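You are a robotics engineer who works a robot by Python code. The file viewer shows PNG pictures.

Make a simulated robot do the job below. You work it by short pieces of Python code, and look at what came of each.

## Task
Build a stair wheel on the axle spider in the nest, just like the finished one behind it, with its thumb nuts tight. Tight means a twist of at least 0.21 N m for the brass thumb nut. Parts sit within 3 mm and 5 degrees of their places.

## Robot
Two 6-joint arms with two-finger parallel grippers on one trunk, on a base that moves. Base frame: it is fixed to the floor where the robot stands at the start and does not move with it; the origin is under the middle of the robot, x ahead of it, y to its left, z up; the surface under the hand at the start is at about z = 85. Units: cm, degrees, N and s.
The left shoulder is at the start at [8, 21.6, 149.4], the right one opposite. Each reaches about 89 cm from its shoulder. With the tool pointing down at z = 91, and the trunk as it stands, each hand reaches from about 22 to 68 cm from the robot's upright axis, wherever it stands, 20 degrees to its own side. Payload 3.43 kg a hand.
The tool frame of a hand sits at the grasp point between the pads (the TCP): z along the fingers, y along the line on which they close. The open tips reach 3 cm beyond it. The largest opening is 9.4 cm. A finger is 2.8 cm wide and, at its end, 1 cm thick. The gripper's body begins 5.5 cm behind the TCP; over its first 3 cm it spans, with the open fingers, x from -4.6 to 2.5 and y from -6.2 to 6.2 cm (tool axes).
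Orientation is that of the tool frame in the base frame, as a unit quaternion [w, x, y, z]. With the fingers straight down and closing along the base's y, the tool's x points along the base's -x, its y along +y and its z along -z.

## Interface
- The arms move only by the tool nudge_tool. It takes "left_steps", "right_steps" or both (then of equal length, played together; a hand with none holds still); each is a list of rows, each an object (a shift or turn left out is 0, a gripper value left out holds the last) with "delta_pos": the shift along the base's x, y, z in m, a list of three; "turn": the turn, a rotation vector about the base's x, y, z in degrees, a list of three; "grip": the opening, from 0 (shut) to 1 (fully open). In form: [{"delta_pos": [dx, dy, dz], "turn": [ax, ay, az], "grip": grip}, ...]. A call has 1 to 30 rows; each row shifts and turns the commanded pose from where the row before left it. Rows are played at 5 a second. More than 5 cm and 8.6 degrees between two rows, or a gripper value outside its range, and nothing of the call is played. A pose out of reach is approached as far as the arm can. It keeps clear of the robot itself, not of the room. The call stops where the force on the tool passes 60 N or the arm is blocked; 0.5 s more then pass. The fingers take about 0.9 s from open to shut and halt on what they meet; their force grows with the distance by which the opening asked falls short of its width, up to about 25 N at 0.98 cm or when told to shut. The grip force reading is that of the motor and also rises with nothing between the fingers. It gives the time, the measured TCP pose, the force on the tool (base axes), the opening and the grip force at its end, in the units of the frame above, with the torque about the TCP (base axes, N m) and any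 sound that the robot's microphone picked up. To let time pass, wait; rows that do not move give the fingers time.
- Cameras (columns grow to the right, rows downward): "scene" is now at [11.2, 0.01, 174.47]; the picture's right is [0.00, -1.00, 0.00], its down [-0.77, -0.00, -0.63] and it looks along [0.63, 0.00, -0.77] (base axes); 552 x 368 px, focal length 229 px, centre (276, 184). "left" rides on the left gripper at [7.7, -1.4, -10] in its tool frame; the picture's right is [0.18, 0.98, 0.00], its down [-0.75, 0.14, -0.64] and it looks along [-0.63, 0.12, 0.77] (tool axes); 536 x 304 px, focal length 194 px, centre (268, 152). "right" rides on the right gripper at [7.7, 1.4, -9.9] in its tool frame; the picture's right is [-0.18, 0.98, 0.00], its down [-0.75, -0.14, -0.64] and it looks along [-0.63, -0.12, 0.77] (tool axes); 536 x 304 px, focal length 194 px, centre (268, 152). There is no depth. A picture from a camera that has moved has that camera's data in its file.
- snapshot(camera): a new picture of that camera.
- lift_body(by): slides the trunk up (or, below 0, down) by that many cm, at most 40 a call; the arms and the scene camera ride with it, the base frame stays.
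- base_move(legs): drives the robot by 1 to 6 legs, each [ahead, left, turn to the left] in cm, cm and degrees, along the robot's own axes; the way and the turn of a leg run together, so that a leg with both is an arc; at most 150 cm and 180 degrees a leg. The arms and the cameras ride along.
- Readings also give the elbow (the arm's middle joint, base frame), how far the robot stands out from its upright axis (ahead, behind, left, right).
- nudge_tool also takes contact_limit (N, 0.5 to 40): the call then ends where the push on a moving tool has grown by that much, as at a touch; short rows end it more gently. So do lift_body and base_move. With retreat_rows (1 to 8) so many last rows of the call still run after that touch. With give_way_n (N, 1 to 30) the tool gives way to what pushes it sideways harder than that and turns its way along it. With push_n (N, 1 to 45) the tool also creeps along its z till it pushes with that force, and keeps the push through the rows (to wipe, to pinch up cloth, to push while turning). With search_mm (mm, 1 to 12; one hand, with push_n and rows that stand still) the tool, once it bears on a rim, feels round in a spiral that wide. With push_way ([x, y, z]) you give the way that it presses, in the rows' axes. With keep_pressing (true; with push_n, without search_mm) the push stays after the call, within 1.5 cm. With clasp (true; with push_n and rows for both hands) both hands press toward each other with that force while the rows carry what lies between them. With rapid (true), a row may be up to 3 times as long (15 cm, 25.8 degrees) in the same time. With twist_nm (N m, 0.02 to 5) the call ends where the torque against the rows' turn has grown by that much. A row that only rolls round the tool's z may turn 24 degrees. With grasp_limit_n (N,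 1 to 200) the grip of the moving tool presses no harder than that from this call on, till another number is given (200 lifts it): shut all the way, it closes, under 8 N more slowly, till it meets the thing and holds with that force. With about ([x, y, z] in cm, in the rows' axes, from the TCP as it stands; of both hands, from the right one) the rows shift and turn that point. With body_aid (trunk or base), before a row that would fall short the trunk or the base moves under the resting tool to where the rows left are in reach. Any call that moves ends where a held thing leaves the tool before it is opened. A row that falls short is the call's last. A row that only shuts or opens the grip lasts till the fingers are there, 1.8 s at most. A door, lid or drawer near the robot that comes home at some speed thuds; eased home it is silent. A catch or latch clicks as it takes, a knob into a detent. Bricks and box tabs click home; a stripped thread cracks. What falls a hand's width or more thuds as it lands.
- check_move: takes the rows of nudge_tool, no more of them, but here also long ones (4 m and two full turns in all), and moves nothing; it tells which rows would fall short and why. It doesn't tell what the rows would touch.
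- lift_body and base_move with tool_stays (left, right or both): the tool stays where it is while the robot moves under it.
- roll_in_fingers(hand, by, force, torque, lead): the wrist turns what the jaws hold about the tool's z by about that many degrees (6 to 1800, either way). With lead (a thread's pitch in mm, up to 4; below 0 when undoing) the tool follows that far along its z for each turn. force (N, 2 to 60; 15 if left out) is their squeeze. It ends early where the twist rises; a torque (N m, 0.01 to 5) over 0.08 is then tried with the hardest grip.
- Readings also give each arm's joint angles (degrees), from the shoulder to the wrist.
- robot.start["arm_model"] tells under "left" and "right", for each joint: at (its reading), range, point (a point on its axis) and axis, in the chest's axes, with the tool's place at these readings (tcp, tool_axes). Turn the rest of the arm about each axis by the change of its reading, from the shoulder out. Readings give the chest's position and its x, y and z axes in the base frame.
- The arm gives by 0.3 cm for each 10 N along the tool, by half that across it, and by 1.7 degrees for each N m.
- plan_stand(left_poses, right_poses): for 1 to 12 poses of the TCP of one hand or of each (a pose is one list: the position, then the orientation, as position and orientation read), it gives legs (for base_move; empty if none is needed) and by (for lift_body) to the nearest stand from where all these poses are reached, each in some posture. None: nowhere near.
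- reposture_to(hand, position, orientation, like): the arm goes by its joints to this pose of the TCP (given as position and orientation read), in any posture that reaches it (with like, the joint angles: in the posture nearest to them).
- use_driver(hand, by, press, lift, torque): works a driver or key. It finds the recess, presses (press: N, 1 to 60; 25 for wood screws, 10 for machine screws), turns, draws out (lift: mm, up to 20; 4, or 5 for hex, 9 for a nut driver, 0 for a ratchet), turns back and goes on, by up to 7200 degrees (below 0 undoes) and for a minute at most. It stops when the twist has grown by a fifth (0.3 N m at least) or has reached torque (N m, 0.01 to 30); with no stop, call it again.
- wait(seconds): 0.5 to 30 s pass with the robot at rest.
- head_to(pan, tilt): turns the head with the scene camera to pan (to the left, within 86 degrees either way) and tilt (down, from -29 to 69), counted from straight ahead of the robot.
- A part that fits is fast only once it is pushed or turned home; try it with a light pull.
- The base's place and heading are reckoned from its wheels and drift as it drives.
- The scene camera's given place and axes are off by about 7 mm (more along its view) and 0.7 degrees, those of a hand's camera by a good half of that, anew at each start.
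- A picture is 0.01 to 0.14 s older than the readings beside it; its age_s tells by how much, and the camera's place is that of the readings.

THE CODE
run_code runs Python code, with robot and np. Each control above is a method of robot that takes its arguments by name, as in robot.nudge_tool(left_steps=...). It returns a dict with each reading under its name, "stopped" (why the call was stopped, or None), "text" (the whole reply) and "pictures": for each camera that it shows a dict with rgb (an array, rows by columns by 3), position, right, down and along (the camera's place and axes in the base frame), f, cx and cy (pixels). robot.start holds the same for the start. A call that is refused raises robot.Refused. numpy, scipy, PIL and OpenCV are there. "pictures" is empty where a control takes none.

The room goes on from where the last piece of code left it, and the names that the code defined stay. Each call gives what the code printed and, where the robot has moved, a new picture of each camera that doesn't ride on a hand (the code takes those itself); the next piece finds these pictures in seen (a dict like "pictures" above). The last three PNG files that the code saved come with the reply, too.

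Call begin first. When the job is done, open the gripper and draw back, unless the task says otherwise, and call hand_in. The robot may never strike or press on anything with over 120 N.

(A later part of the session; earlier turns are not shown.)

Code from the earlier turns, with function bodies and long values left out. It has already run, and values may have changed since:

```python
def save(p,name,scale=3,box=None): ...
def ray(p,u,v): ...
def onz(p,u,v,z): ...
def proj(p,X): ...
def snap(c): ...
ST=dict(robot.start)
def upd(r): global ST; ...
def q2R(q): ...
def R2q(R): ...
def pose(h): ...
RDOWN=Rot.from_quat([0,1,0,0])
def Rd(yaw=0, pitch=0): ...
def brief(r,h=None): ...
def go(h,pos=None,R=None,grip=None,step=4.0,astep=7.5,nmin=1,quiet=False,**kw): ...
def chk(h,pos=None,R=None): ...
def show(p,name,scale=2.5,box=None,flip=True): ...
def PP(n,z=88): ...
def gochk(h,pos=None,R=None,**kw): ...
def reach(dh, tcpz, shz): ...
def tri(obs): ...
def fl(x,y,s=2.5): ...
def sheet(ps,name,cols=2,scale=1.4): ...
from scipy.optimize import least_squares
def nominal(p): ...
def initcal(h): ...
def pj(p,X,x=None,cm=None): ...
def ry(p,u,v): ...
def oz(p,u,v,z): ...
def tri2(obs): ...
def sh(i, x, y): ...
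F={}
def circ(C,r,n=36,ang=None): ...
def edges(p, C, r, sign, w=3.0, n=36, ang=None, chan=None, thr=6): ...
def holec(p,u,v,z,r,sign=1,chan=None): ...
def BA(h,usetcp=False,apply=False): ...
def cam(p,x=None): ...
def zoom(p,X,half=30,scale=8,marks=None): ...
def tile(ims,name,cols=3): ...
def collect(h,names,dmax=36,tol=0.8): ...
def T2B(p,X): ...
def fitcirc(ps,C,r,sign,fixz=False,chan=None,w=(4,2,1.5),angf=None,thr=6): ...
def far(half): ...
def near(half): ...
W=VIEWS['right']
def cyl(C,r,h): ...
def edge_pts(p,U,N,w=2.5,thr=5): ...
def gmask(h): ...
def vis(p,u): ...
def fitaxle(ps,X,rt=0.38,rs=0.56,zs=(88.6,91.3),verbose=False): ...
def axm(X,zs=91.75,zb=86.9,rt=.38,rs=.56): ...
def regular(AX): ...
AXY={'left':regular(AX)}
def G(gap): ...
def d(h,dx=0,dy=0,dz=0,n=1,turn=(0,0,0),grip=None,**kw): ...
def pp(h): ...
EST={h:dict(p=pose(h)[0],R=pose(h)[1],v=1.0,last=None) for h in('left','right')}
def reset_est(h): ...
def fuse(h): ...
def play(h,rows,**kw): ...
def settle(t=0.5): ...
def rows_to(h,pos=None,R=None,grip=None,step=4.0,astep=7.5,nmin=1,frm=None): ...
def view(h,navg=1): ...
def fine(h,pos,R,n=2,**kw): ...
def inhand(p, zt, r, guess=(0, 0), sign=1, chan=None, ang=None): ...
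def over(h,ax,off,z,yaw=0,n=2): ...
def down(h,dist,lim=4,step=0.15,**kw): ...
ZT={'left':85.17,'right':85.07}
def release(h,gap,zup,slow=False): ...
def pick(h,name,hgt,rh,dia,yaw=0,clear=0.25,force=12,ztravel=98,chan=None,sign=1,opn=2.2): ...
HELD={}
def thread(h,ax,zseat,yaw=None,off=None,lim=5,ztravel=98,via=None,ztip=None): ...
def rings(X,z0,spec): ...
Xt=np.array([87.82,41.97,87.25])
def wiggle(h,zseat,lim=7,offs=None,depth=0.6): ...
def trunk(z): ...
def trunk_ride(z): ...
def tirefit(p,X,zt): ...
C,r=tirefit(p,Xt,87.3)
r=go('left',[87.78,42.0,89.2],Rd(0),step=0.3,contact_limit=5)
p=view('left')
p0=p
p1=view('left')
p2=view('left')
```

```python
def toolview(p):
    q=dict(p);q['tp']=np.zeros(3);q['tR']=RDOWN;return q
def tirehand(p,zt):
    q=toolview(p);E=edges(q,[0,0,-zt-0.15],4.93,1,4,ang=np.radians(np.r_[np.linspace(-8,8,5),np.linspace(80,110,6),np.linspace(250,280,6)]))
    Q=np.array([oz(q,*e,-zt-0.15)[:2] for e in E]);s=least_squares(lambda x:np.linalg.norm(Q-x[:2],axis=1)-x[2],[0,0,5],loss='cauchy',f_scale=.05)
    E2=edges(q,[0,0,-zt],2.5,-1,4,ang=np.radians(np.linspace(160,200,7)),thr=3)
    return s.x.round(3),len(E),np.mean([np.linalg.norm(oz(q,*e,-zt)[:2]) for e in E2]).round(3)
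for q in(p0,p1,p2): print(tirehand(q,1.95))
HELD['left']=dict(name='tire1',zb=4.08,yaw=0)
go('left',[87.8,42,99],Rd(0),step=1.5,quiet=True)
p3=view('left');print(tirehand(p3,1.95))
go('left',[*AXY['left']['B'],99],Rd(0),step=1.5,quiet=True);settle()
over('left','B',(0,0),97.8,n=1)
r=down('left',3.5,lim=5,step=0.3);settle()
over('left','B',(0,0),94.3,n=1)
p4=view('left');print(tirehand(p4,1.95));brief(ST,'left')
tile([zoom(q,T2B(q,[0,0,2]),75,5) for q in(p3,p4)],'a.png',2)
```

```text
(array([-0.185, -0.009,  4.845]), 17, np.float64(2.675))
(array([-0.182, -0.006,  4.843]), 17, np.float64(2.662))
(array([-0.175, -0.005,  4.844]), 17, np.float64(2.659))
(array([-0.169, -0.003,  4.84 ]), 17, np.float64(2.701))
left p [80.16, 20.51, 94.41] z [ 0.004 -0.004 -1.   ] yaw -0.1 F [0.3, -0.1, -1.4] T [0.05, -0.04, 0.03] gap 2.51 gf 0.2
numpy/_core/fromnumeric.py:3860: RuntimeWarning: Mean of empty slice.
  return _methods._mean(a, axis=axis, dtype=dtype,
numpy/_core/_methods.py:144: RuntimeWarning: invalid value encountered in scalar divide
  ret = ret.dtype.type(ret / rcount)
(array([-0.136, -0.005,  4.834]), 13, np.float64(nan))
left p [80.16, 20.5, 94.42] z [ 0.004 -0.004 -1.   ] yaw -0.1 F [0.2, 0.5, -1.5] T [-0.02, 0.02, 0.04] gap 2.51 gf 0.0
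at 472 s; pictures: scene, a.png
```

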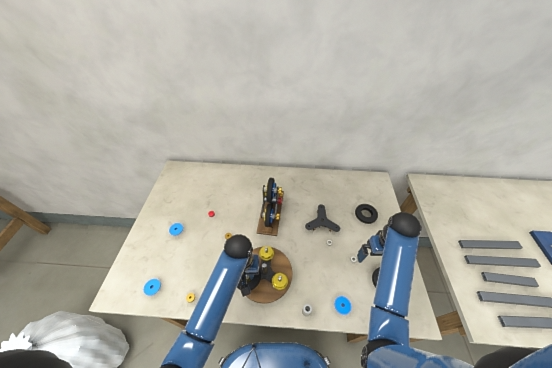

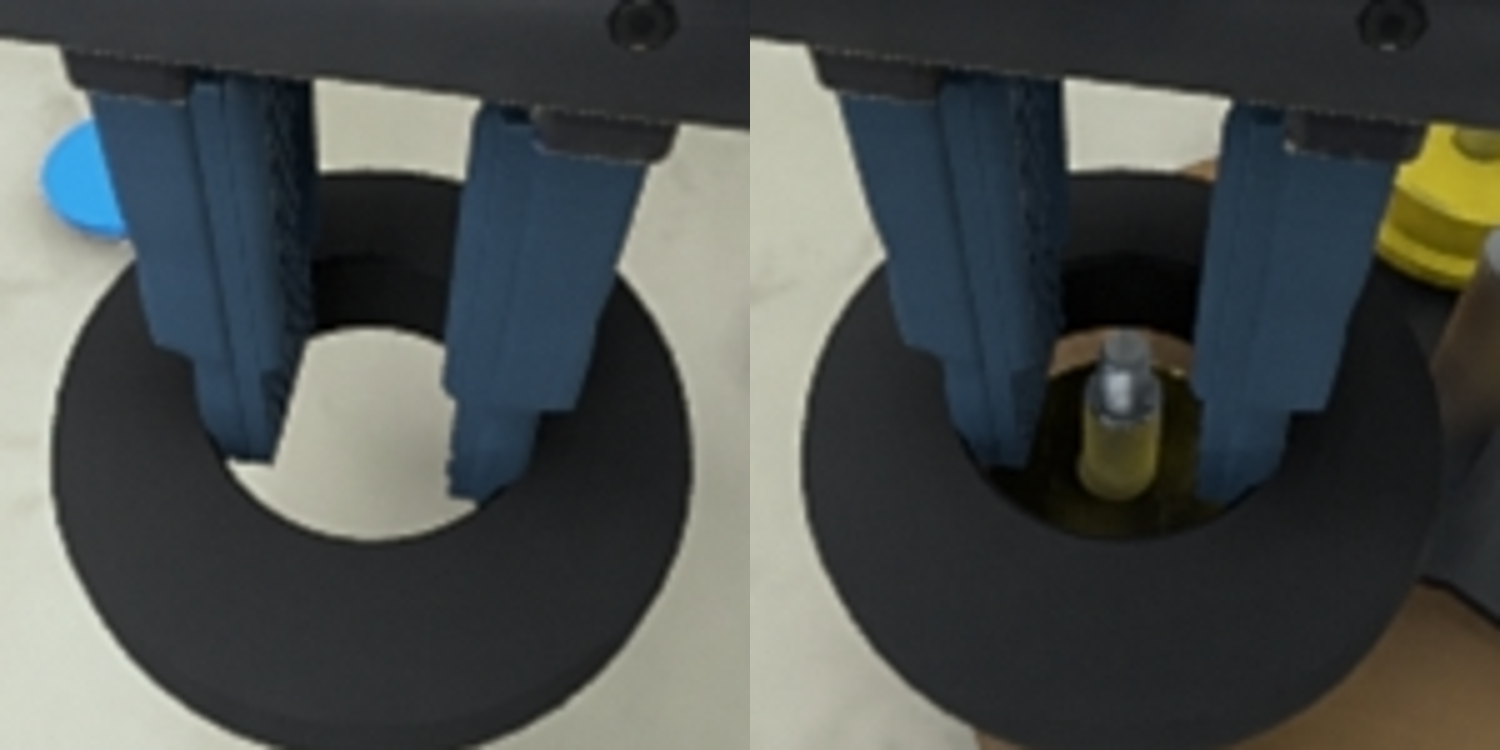

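```python
r=down('left',2.0,lim=6,step=0.1);p5=view('left');brief(ST,'left');print('tyre bottom',p5['tp'][2]-4.08,'tips',p5['tp'][2]-3)
tile([zoom(q,T2B(q,[0,0,2]),75,6) for q in(p5,)],'a.png',1)
```

```text
left p [80.01, 20.43, 93.69] z [ 0.006 -0.004 -1.   ] yaw -0.1 F [0.3, -0.2, 1.8] T [0.04, -0.08, 0.04] gap 2.51 gf 0.0
STOPPED: stopped in row 11 (left hand): the force on the tool changed by as much as was asked; the commanded pose now lies on the row's line, as far along as the tool got
left p [80.01, 20.44, 93.69] z [ 0.006 -0.004 -1.   ] yaw -0.1 F [0.3, 0.3, 0.4] T [0.02, -0.05, -0.03] gap 2.51 gf 0.0
tyre bottom 89.61 tips 90.69
at 477 s; pictures: scene, a.png
```

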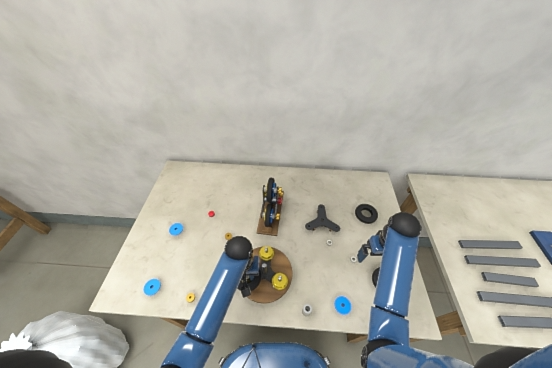

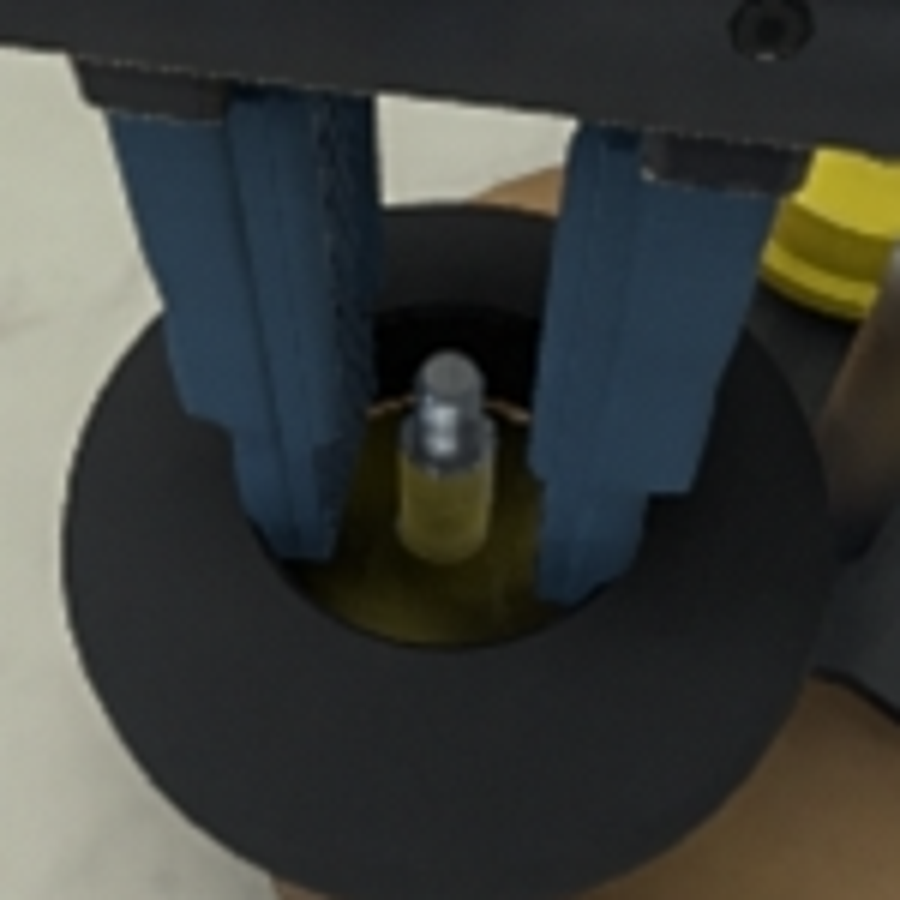

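```python
def tzoom(p,zc,half,scale,circs):
    return zoom(p,T2B(p,[0,0,zc]),half,scale,[T2B(p,circ([c[0],c[1],c[2]],c[3],24)) for c in circs])
tile([tzoom(p5,2.5,32,14,[(0,0,4.08,.6),(0,0,93.69-91.85,.6),(0,0,93.69-93.15,.36),(0,0,4.08,2.4),(0,0,1.9,2.4)])],'a.png',1)
```

```text
at 477 s; pictures: a.png
```

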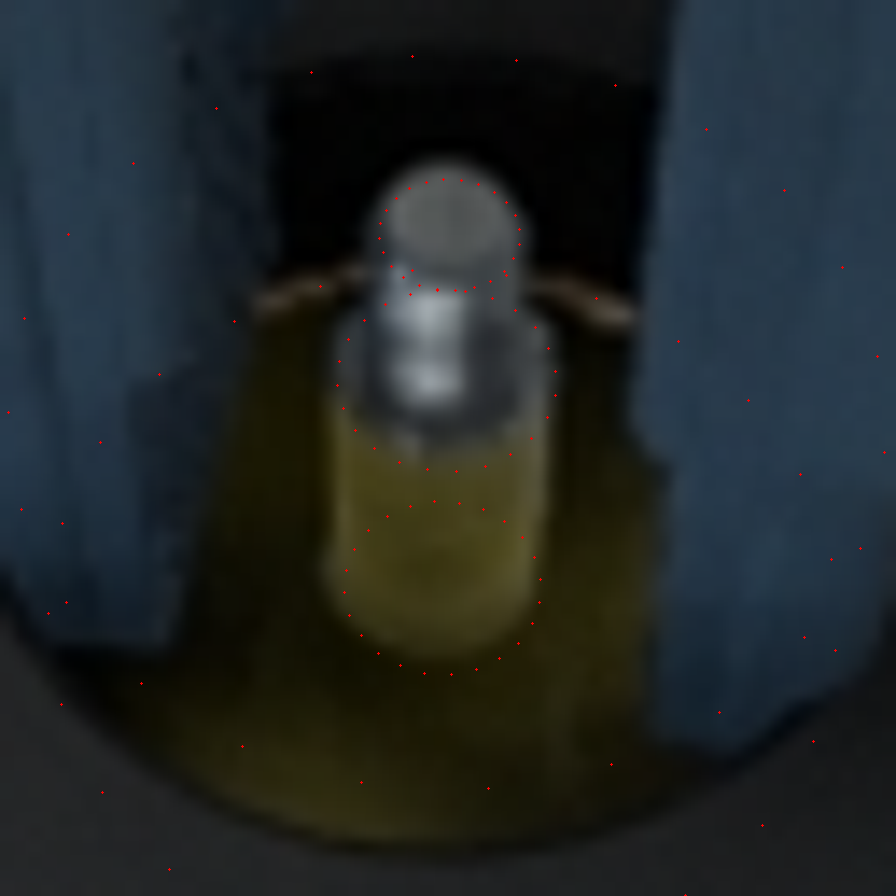

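```python
p6=wiggle('left',88.55,lim=8,offs=[(0.09,0.04),(0.17,0.04),(0.09,0.12),(0.09,-0.05),(0,0.04)],depth=0.55)
p6=p6 or view('left');brief(ST,'left')
tile([zoom(q,T2B(q,[0,0,2]),75,6) for q in(p6,)],'a.png',1)
```

```text
[0.09 0.04] z 89.58 [0.6, 1.9, 1.4] True
[0.17 0.04] z 88.83 [0.3, 0.0, -2.6] False
left p [80.19, 20.47, 92.54] z [ 0.006 -0.004 -1.   ] yaw -0.1 F [0.2, 0.0, 1.1] T [-0.02, -0.01, 0.04] gap 2.51 gf 0.0
bottom of part at 88.46 expected 88.55
left p [80.19, 20.47, 92.54] z [ 0.004 -0.004 -1.   ] yaw -0.1 F [0.4, 0.1, 1.7] T [0.01, -0.03, 0.03] gap 2.51 gf 0.0
at 486 s; pictures: scene, a.png
```

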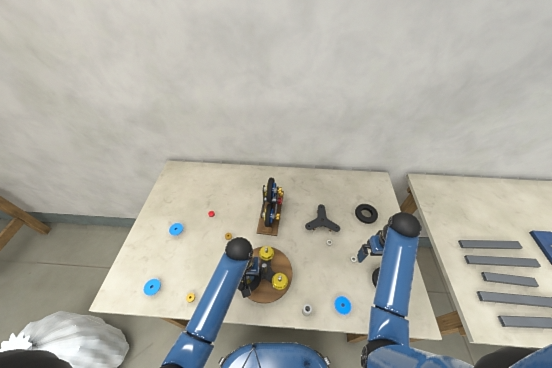

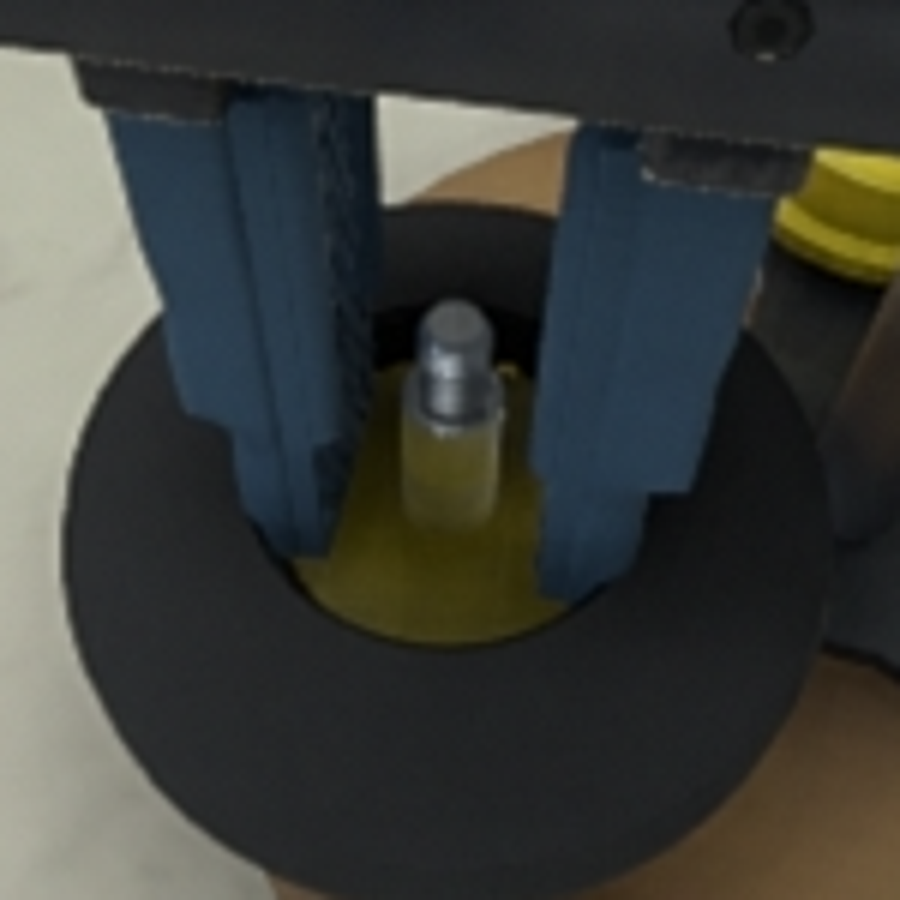

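```python
d('left',dz=0.12);d('left',grip=G(1.75));settle();brief(ST,'left')
p7=view('left')
go('left',[EST['left']['p'][0],EST['left']['p'][1],98],None,step=1,contact_limit=6)
d('left',grip=1);p8=view('left',2)
XB=np.r_[AXY['left']['B'],90]
tile([zoom(p7,T2B(p7,[0,0,2]),75,5),zoom(p8,XB,75,5,rings(XB,87.8,[(2.55,2.6),(4.85,2.45)]))],'a.png',2)
```

```text
left p [80.25, 20.59, 92.57] z [ 0.004  0.002 -1.   ] yaw -0.1 F [0.0, 0.0, -0.6] T [0.01, 0.0, -0.03] gap 1.7 gf 0.0
left p [80.41, 20.55, 97.91] z [ 0.004  0.002 -1.   ] yaw -0.1 F [-0.9, -0.4, 0.0] T [0.03, -0.01, -0.01] gap 1.7 gf 0.1
at 495 s; pictures: scene, a.png
```

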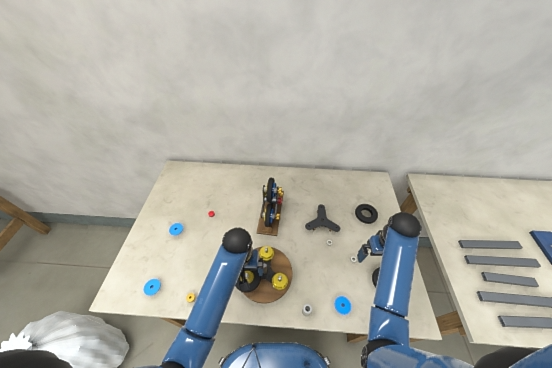

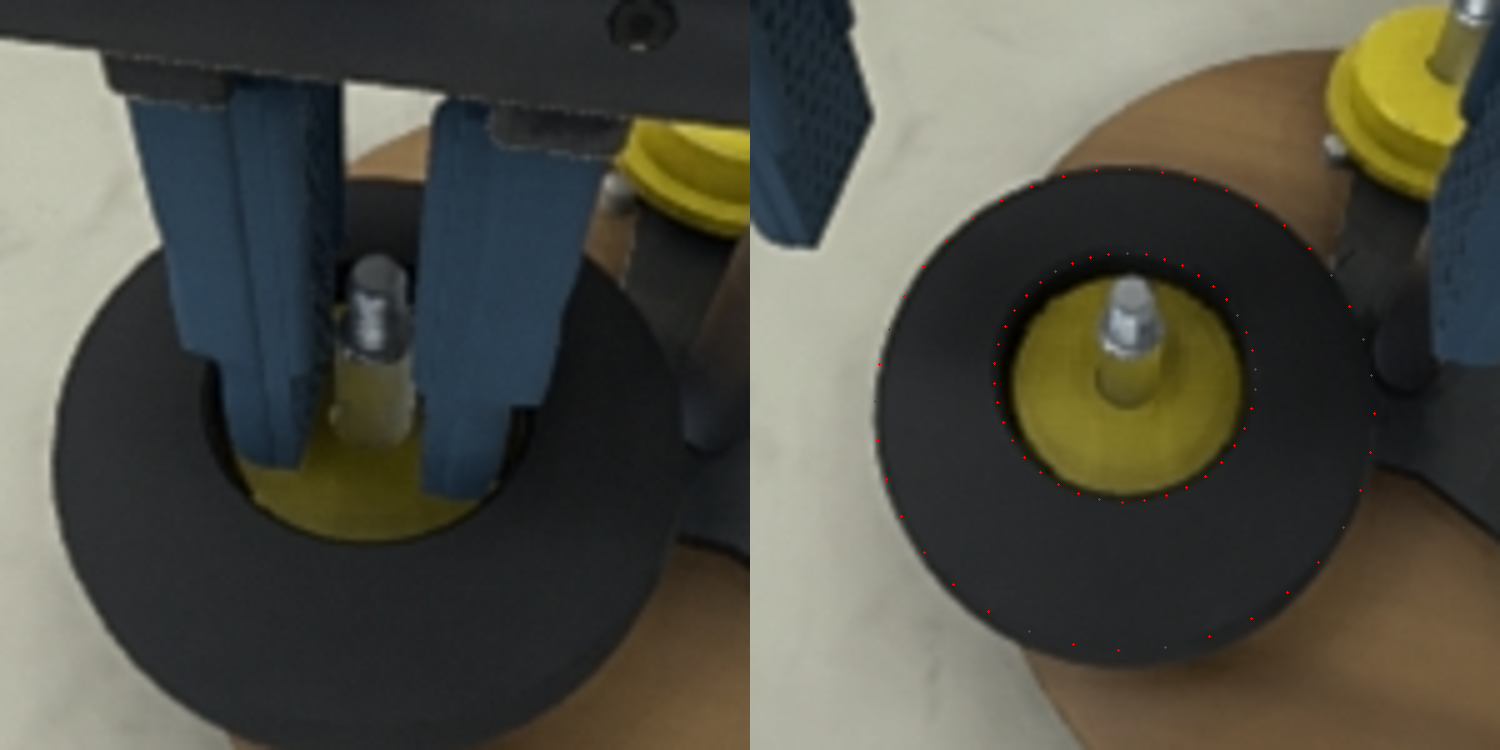

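```python
def touchtop(h,ax,gap,yaw,zexp,lim=10):
    d(h,grip=G(gap));go(h,[*AXY[h][ax],max(zexp+3.6,0)],Rd(yaw),quiet=True,step=0.6,contact_limit=6);settle()
    r=down(h,1.2,lim=lim,step=0.1);settle();z=pose(h)[0][2];print('top at',round(z-3,2),'expected',zexp,ST[h+'_wrist_force'],ST[h+'_torque'])
    go(h,[*EST[h]['p'][:2],98],None,quiet=True,step=1.5)
touchtop('left','B',5.8,20,90.4)
go('left',[80,42,99],Rd(0),grip=1,quiet=True)
F['tire3']=oz(W[5],*sh(0,1330,265),87.2);F['tire2']=oz(W[7],*sh(0,868,760),87.2);print(F['tire3'],F['tire2'])
go('right',[*F['tire3'][:2],92],Rd(0),grip=1,quiet=True)
p=view('right',2);C,r=tirefit(p,F['tire3'],87.2)
print('outer',fitcirc([p],[C[0],C[1],86.95],4.9,1,True,angf=far(35)))
tile([zoom(p,C,75,6,rings(C,85.07,[(r,2.15),(r,0),(5,1.05)]))],'a.png',1)
```

```text
left p [80.02, 20.49, 93.32] z [-0.004 -0.003 -1.   ] yaw 20.1 F [0.3, 0.6, 1.0] T [0.0, -0.02, -0.01] gap 5.77 gf 0.1
STOPPED: stopped in row 11 (left hand): the force on the tool changed by as much as was asked; the commanded pose now lies on the row's line, as far along as the tool got
top at 90.32 expected 90.4 [0.0, 0.6, 1.0] [0.0, -0.01, -0.01]
[ 79.665 -30.119  87.2  ] [108.439 -30.739  87.2  ]
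inner near edge [ 79.373 -30.878  87.2  ] 2.246 0.006 11
outer (array([ 79.615, -30.902,  86.95 ]), np.float64(4.834), 0.007, 24)
at 507 s; pictures: scene, a.png
```

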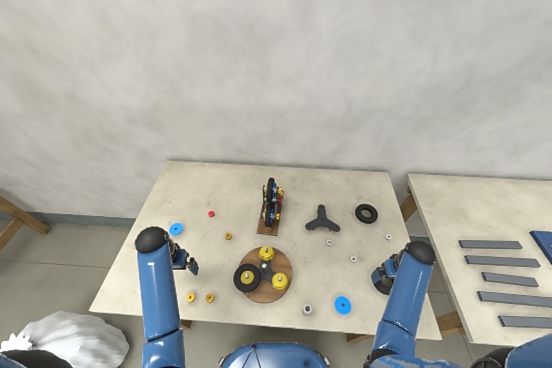

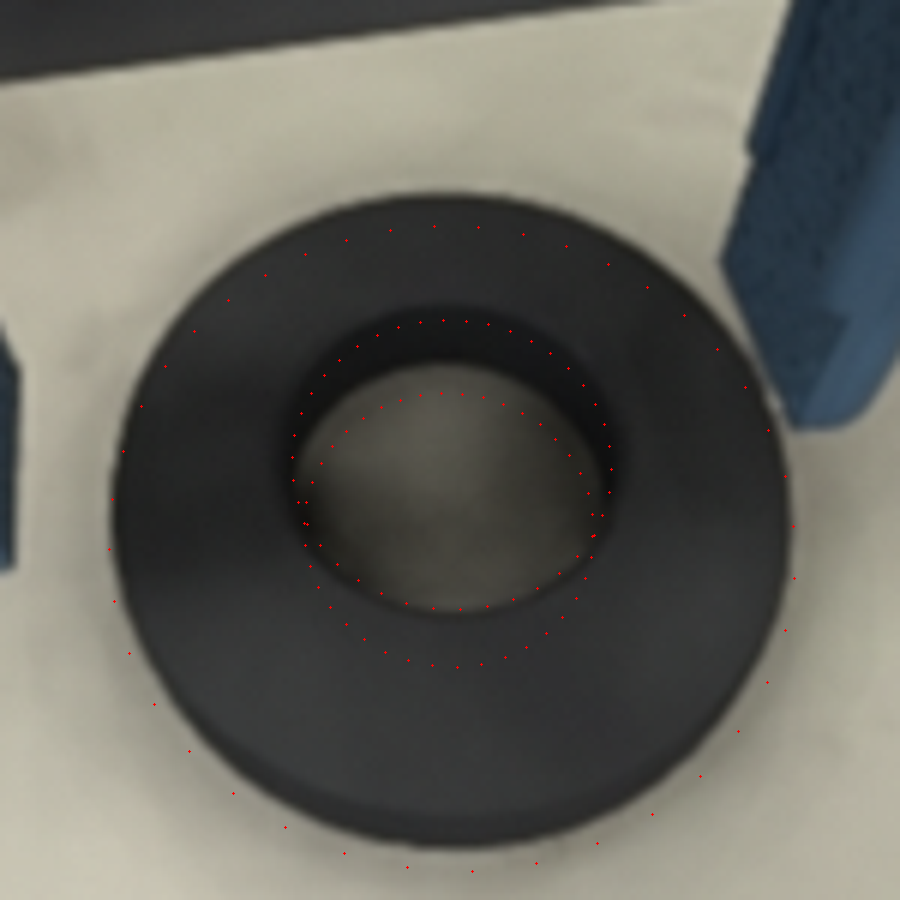

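```python
def tirepick(h,xy):
    d(h,grip=G(0.6),grasp_limit_n=200)
    zg=ZT[h]+4.05
    fine(h,[*xy,91],Rd(0))
    r=go(h,[*xy,zg],Rd(0),step=0.3,contact_limit=5)
    assert not r['stopped']
    for g in (1.8,2.6,3.4):
        d(h,grip=G(g));settle()
    brief(ST,h);p0=view(h)
    d(h,dz=1.0,n=5);settle(2);p1=view(h);brief(ST,h)
    print(tirehand(p0,1.95),tirehand(p1,1.95))
    HELD[h]=dict(name='tire',zb=4.05,yaw=0)
    return p0,p1
def tireover(h,ax,via=None):
    go(h,[*EST[h]['p'][:2],99],Rd(0),step=1.5,quiet=True)
    if via is not None: go(h,[*via,99],Rd(0),step=1.5,quiet=True)
    go(h,[*AXY[h][ax],99],Rd(0),step=1.5,quiet=True);settle()
    over(h,ax,(0,0),97.8,n=1)
    r=down(h,3.5,lim=5,step=0.3);settle();assert not r['stopped']
    over(h,ax,(0,0),94.1,n=1)
    p=view(h,2);z=p['est'][2]
    return p,tzoom(p,2.5,32,14,[(0,0,z-89.6,.6),(0,0,z-91.85,.6),(0,0,z-93.1,.36)])
p0,p1=tirepick('right',[79.6,-30.9])
p4,im=tireover('right','C')
tile([im,zoom(p4,T2B(p4,[0,0,2]),64,7)],'a.png',2)
```

```text
right p [79.71, -30.87, 89.22] z [ 0.002  0.002 -1.   ] yaw 0.0 F [-0.9, 0.3, -0.1] T [0.01, 0.0, 0.0] gap 0.62 gf 0.0
right p [79.76, -30.93, 89.16] z [ 0.     0.002 -1.   ] yaw -0.0 F [0.9, 0.8, -1.6] T [0.01, -0.01, -0.01] gap 2.54 gf 0.0
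right p [79.81, -30.88, 90.11] z [ 0.     0.002 -1.   ] yaw -0.0 F [-0.6, -0.3, -0.5] T [0.01, -0.02, -0.02] gap 2.55 gf 0.0
(array([-0.085, -0.022,  4.786]), 17, np.float64(2.535)) (array([-0.085, -0.021,  4.785]), 17, np.float64(nan))
right p [79.19, 8.85, 94.24] z [ 0.  0. -1.] yaw -0.0 F [0.7, 0.5, -1.1] T [-0.01, -0.01, -0.02] gap 2.54 gf 0.1
at 541 s; pictures: scene, a.png
```

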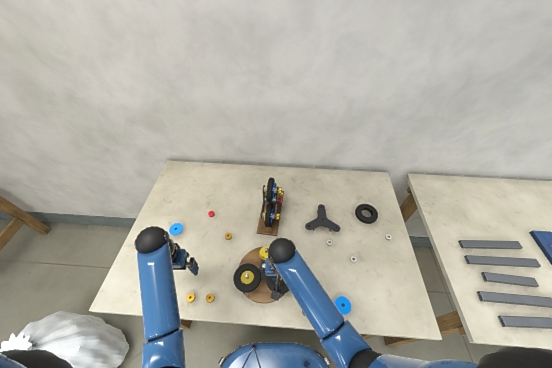

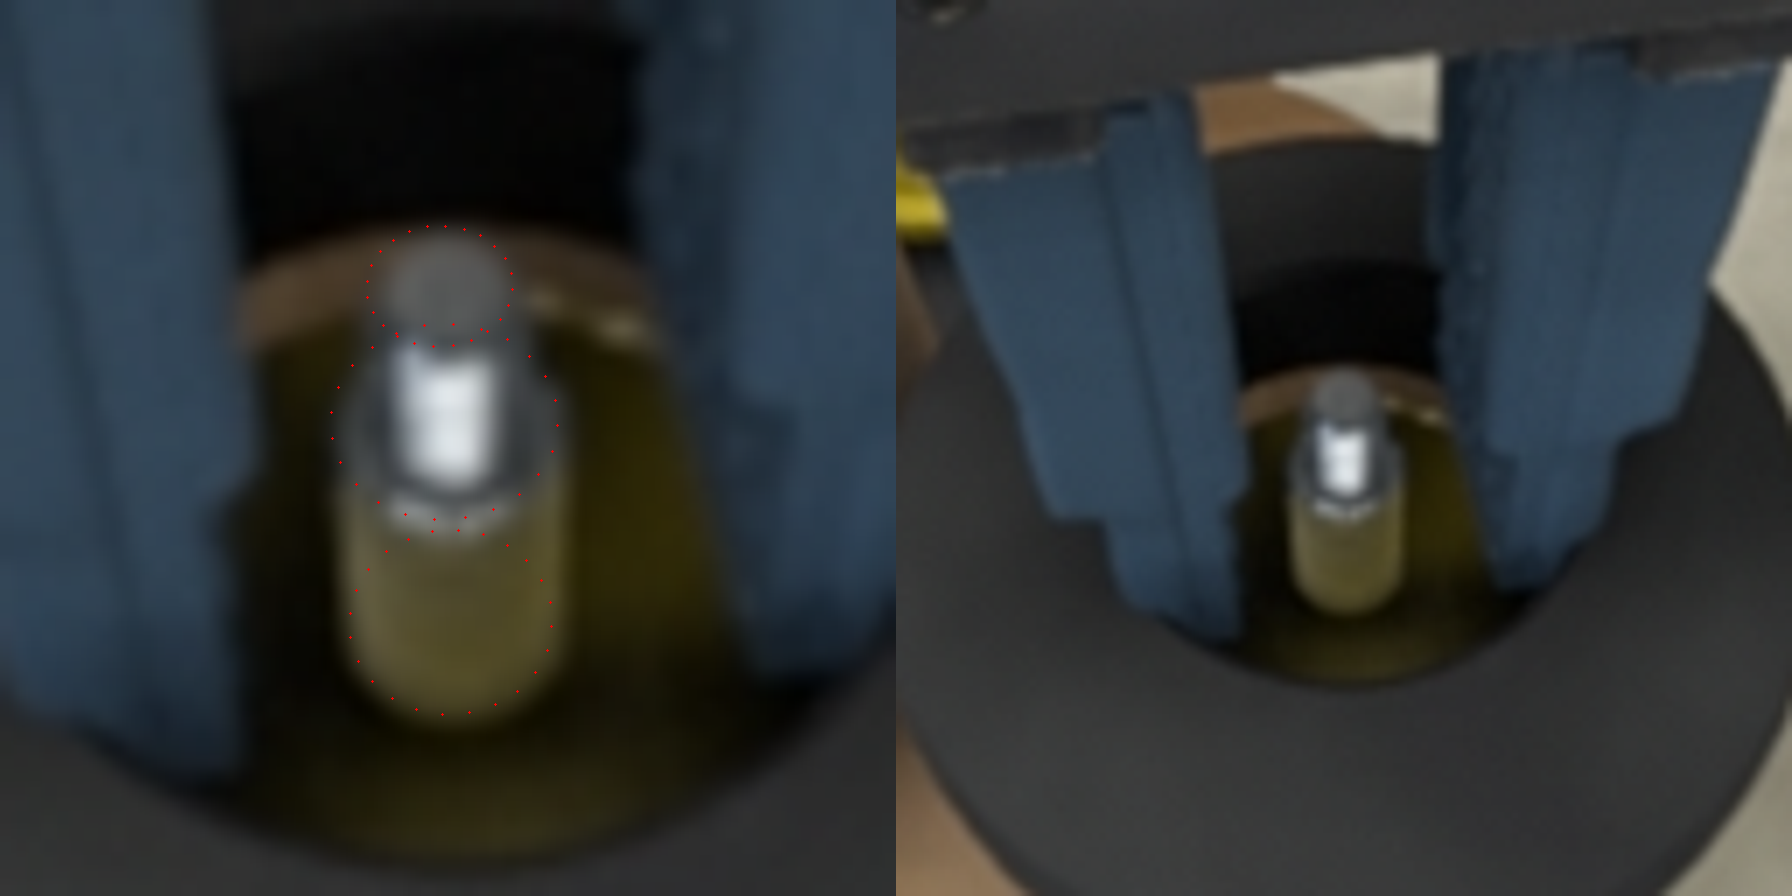

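```python
def tireseat(h,ax,sh_):
    d(h,*sh_,0,n=1)
    r=down(h,EST[h]['p'][2]-92.45,lim=7,step=0.1);settle();z=pose(h)[0][2];print('tyre bottom',round(z-4.05,2))
    if z>93.1:
        p=wiggle(h,88.55,lim=8,depth=0.55,offs=[(0,0),(-.08,0),(.08,0),(0,-.08),(0,.08),(-.15,0),(.15,0),(-.1,-.12),(.1,.12),(.1,-.12),(-.1,.12)])
        if p is None: return False
    return pose(h)[0][2]<92.9
def tirerelease(h):
    d(h,dz=0.12);d(h,grip=G(1.8));settle();brief(ST,h)
    go(h,[*EST[h]['p'][:2],98],None,step=1,contact_limit=6)
ok=tireseat('right','C',(-0.04,-0.04));p6=view('right');print(ok)
if ok:
    tirerelease('right');touchtop('right','C',5.8,-30,90.3)
p8=view('right')
tile([zoom(p6,T2B(p6,[0,0,2]),75,5),zoom(p8,np.r_[AXY['right']['C'],90],75,5)],'a.png',2)
```

```text
right p [79.07, 8.87, 93.5] z [ 0.002  0.002 -1.   ] yaw 0.0 F [0.0, 0.3, 1.9] T [-0.02, -0.09, -0.01] gap 2.54 gf 0.1
STOPPED: stopped in row 11 (right hand): the force on the tool changed by as much as was asked; the commanded pose now lies on the row's line, as far along as the tool got
tyre bottom 89.45
[0 0] z 88.86 [0.7, 0.1, -1.4] False
right p [79.3, 8.76, 92.42] z [ 0.     0.002 -1.   ] yaw -0.0 F [0.4, -0.2, 1.0] T [0.01, 0.0, -0.01] gap 2.54 gf 0.0
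STOPPED: stopped in row 4 (right hand): the force on the tool changed by as much as was asked; the commanded pose now lies on the row's line, as far along as the tool got
bottom of part at 88.37 expected 88.55
True
right p [79.11, 8.56, 92.51] z [ 0.  0. -1.] yaw -0.0 F [-0.5, 0.3, 0.4] T [-0.02, -0.02, -0.02] gap 2.18 gf 0.0
right p [79.12, 8.65, 97.84] z [ 0.     0.002 -1.   ] yaw -0.0 F [0.7, 0.1, 0.2] T [0.0, -0.02, 0.02] gap 1.78 gf 0.2
right p [79.04, 8.81, 93.2] z [-0.001 -0.004 -1.   ] yaw -29.9 F [0.6, 0.0, 1.5] T [0.0, -0.06, 0.0] gap 5.77 gf 0.0
STOPPED: stopped in row 12 (right hand): the force on the tool changed by as much as was asked; the commanded pose now lies on the row's line, as far along as the tool got
top at 90.2 expected 90.3 [0.0, -0.3, 0.9] [-0.02, 0.01, -0.01]
at 566 s; pictures: scene, a.png
```

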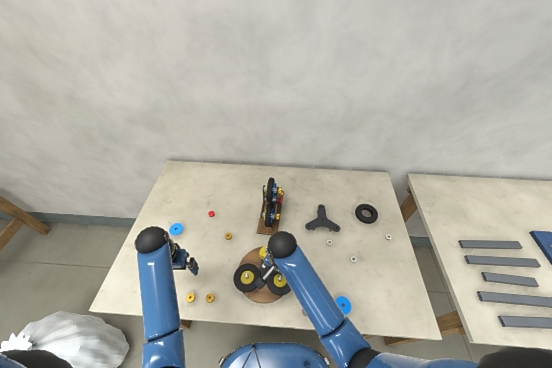

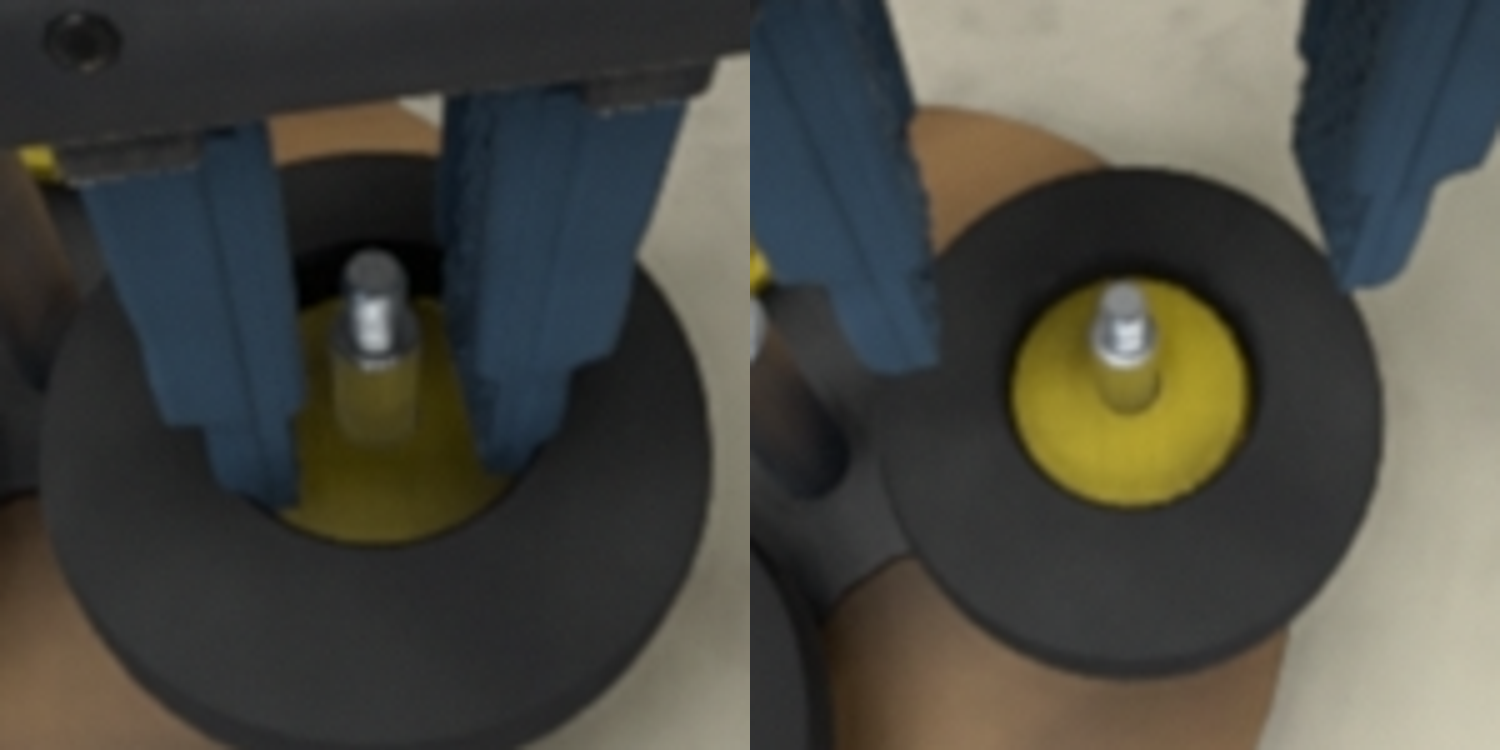

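```python
def tirerelease(h):
    d(h,dz=0.12);d(h,grip=G(1.8));settle(1.2);brief(ST,h)
    go(h,[*EST[h]['p'][:2],98],None,step=1,contact_limit=6)
go('right',[84,-10,99],Rd(0),grip=1,quiet=True)
gochk('left',[98,44,101],Rd(0,40))
gochk('right',[101,-28,96],Rd(0))
trunk(140)
gochk('right',[106,-30,94],Rd(0))
trunk(129)
gochk('right',[109,-31.3,92],Rd(0))
p=view('right',2);C,r=tirefit(p,[109.2,-31.3],87.2)
Co=fitcirc([p],[109.2,-31.3,86.95],4.85,1,True,angf=far(35),w=(8,3,1.5));print('outer',Co)
tile([zoom(p,Co[0],75,6,rings(Co[0],85.07,[(2.5,2.15),(2.5,0),(5,1.05)]))],'a.png',1)
```

```text
left p [98.05, 43.98, 100.95] z [ 0.641  0.001 -0.767] yaw 0.1 F [-0.1, 0.2, -0.1] T [0.01, -0.03, 0.02] gap 9.37 gf 0.0
right p [101.19, -27.98, 96.09] z [ 0.002  0.006 -1.   ] yaw -0.3 F [0.0, -0.3, -0.2] T [0.02, 0.01, 0.02] gap 9.41 gf 0.1
left p [98.07, 43.96, 100.97] z [ 0.643  0.001 -0.766] yaw 0.1 F [1.0, 0.2, 0.0] T [0.01, -0.02, 0.02] gap 9.37 gf 0.0
right p [101.12, -27.94, 96.15] z [ 0.004  0.006 -1.   ] yaw -0.3 F [-0.2, 0.0, 0.1] T [0.0, 0.01, 0.0] gap 9.41 gf 0.1
chest [41.6, 10.74, 140.2] elbows [56.74, 34.76, 104.46] [71.29, -18.06, 111.65] None
right p [106.26, -30.01, 94.01] z [-0.006 -0.008 -1.   ] yaw 0.1 F [0.0, -0.6, 0.3] T [-0.03, -0.03, -0.02] gap 9.41 gf 0.0
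left p [98.08, 44.07, 101.05] z [ 0.643  0.001 -0.766] yaw 0.1 F [-0.4, -1.5, 0.6] T [0.0, -0.01, 0.01] gap 9.37 gf 0.1
right p [106.21, -29.88, 93.88] z [-0.006 -0.008 -1.   ] yaw 0.0 F [0.7, 0.3, -0.9] T [0.0, 0.02, 0.0] gap 9.41 gf 0.1
chest [41.71, 10.77, 129.2] elbows [62.47, 36.49, 95.34] [76.83, -20.15, 107.01] None
right p [109.22, -31.38, 92.27] z [ 0.002  0.002 -1.   ] yaw -0.1 F [0.5, -0.3, 1.1] T [0.0, 0.0, -0.02] gap 9.41 gf 0.0
inner near edge [108.784 -31.148  87.2  ] 2.284 0.011 18
outer (array([108.993, -31.122,  86.95 ]), np.float64(4.878), 0.005, 24)
at 579 s; pictures: scene, a.png
```

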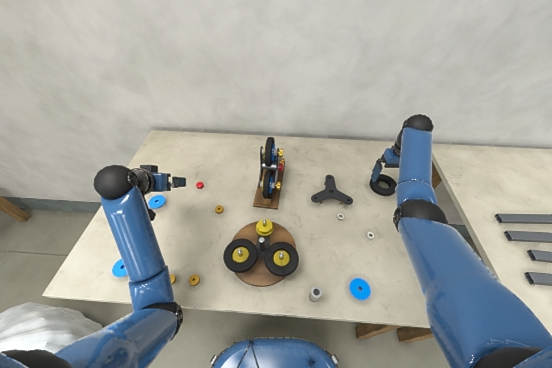

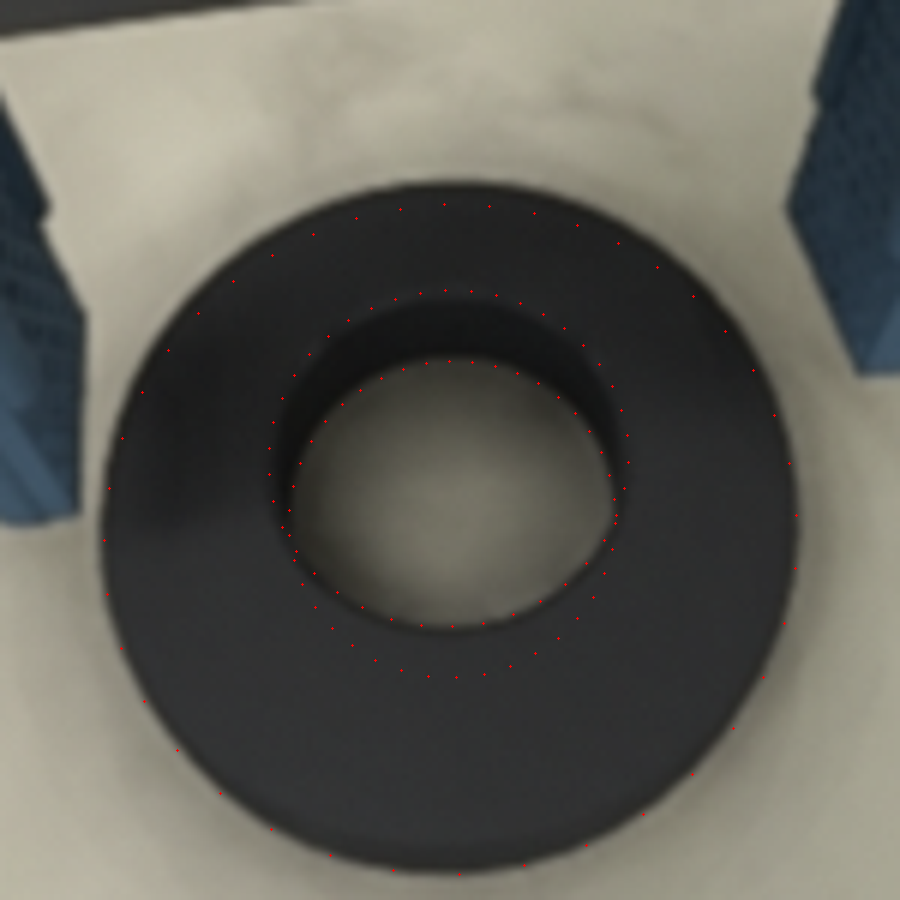

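```python
p0,p1=tirepick('right',[108.97,-31.12])
go('right',[109,-31,93],Rd(0),step=1,quiet=True)
go('right',[103,-29,93],Rd(0),step=1.5,quiet=True)
trunk(140)
go('right',[94,-24,94],Rd(0),step=1.5,quiet=True)
trunk(150.2)
go('right',[89,-10,94],Rd(0),step=1.5,quiet=True)
p4,im=tireover('right','A')
tile([im,zoom(p4,T2B(p4,[0,0,2]),64,7)],'a.png',2)
```

```text
right p [108.74, -31.02, 88.99] z [ 0.002  0.002 -1.   ] yaw -0.1 F [-0.5, 0.7, -0.2] T [-0.01, 0.02, -0.03] gap 0.68 gf 0.1
right p [108.76, -31.07, 89.12] z [ 0.     0.002 -1.   ] yaw -0.1 F [0.4, -0.1, -1.5] T [0.0, -0.01, -0.02] gap 2.41 gf 0.0
right p [108.84, -31.14, 90.16] z [ 0.     0.002 -1.   ] yaw -0.1 F [-0.8, 0.1, -2.2] T [0.01, -0.01, -0.02] gap 2.42 gf 0.1
(array([ 0.215, -0.028,  4.82 ]), 17, np.float64(2.259)) (array([ 0.205, -0.028,  4.817]), 17, np.float64(2.258))
left p [98.08, 44.02, 101.1] z [ 0.641 -0.002 -0.767] yaw -0.0 F [-0.3, 0.7, 1.3] T [-0.02, -0.03, -0.01] gap 9.37 gf 0.0
right p [102.97, -29.17, 92.89] z [ 0.     0.002 -1.   ] yaw -0.1 F [-0.5, 0.0, -1.5] T [0.02, 0.0, -0.01] gap 2.42 gf 0.2
chest [41.79, 10.81, 139.68] elbows [57.27, 34.75, 104.19] [72.65, -18.51, 112.58] None
left p [97.91, 43.97, 100.88] z [ 0.643  0.001 -0.766] yaw 0.1 F [-0.2, 0.4, 0.4] T [0.0, 0.03, 0.01] gap 9.37 gf 0.0
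right p [94.19, -23.91, 94.12] z [-0.     0.004 -1.   ] yaw 0.5 F [0.8, -0.2, -2.5] T [-0.03, 0.01, 0.0] gap 2.44 gf 0.0
chest [41.59, 10.74, 150.16] elbows [55.0, 33.91, 114.18] [63.36, -14.88, 116.52] None
right p [89.81, 13.73, 94.12] z [ 0.     0.002 -1.   ] yaw -0.0 F [-0.4, -0.4, -1.5] T [-0.01, 0.0, 0.0] gap 2.44 gf 0.1
at 628 s; pictures: scene, a.png
```

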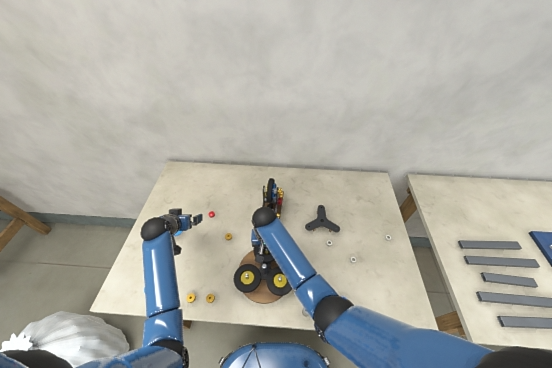

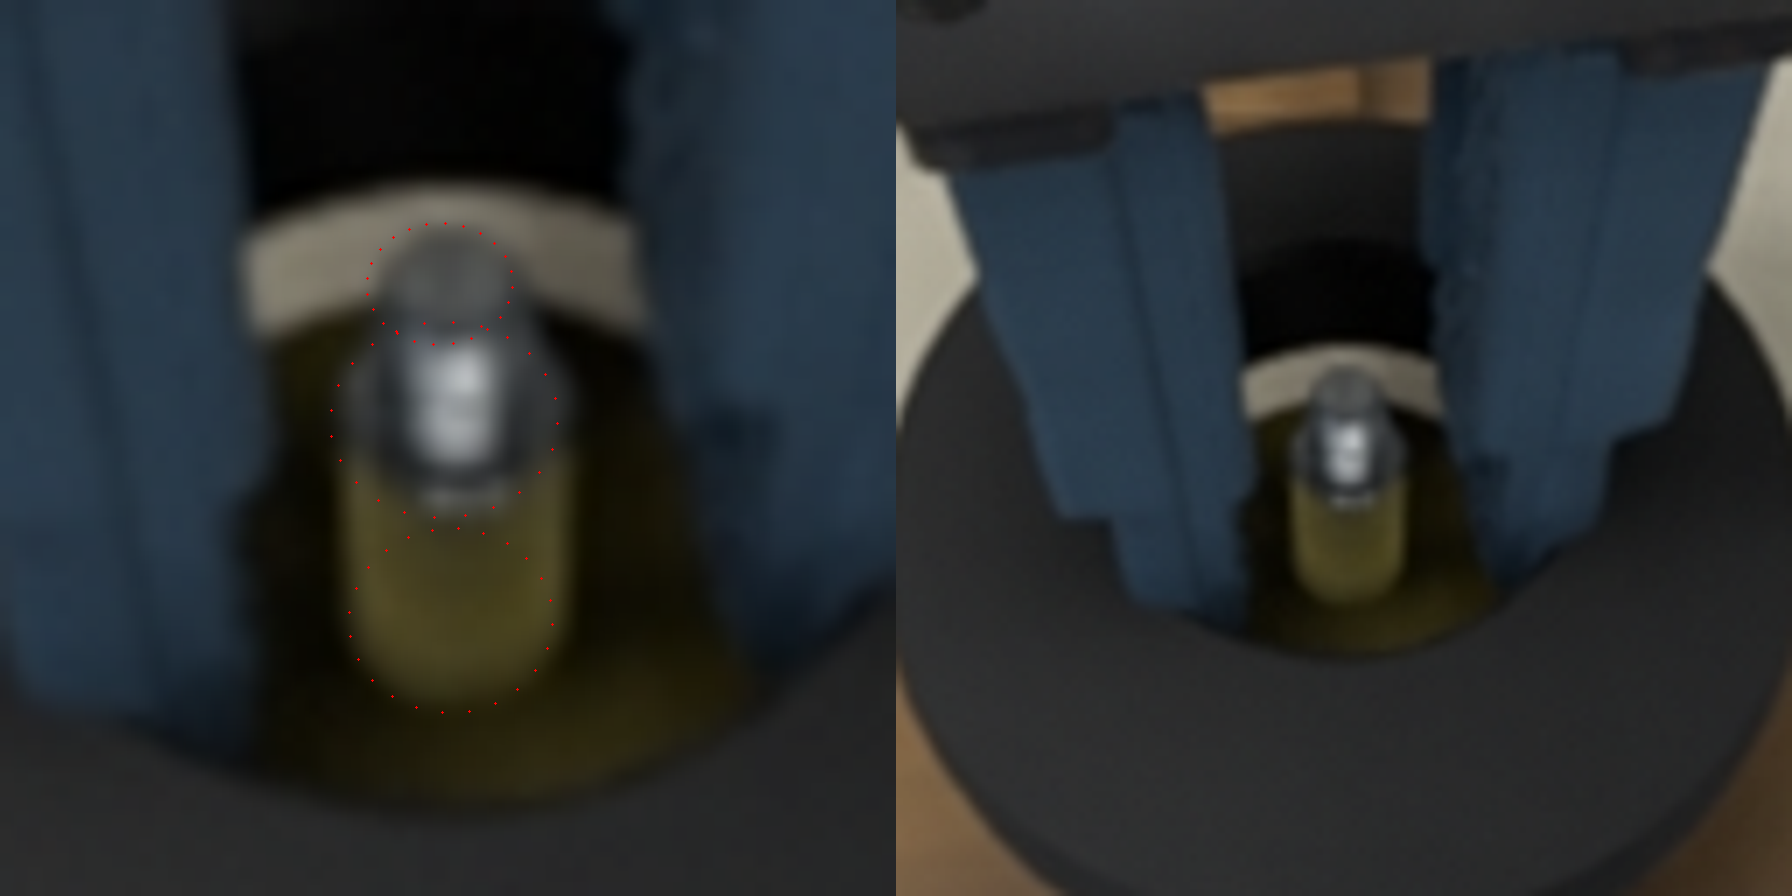

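```python
print(tirehand(p4,1.95))
ok=tireseat('right','A',(-0.24,-0.04));p6=view('right');print(ok)
if ok:
    tirerelease('right');touchtop('right','A',5.8,0,90.25)
p8=view('right')
tile([zoom(p6,T2B(p6,[0,0,2]),75,5),zoom(p8,np.r_[AXY['right']['A'],90],75,5)],'a.png',2)
```

```text
(array([ 0.236, -0.027,  4.818]), 17, np.float64(nan))
right p [89.57, 13.66, 92.49] z [ 0.002  0.004 -1.   ] yaw 0.1 F [0.3, 1.9, 1.3] T [0.01, 0.01, -0.04] gap 2.44 gf 0.0
tyre bottom 88.44
True
right p [89.56, 13.57, 92.48] z [-0.004 -0.002 -1.   ] yaw 0.1 F [0.6, 1.3, -0.4] T [0.02, -0.02, -0.03] gap 1.81 gf 0.0
right p [89.5, 13.66, 97.96] z [-0.004 -0.002 -1.   ] yaw 0.0 F [0.2, -0.6, -0.3] T [0.0, 0.0, 0.04] gap 1.82 gf 0.0
right p [89.71, 13.77, 93.17] z [-0.006 -0.    -1.   ] yaw 0.1 F [1.0, 0.0, 0.5] T [0.04, -0.02, 0.0] gap 5.83 gf 0.1
STOPPED: stopped in row 11 (right hand): the force on the tool changed by as much as was asked; the commanded pose now lies on the row's line, as far along as the tool got
top at 90.16 expected 90.25 [0.3, 0.8, 1.7] [0.03, -0.02, 0.01]
at 649 s; pictures: scene, a.png
```

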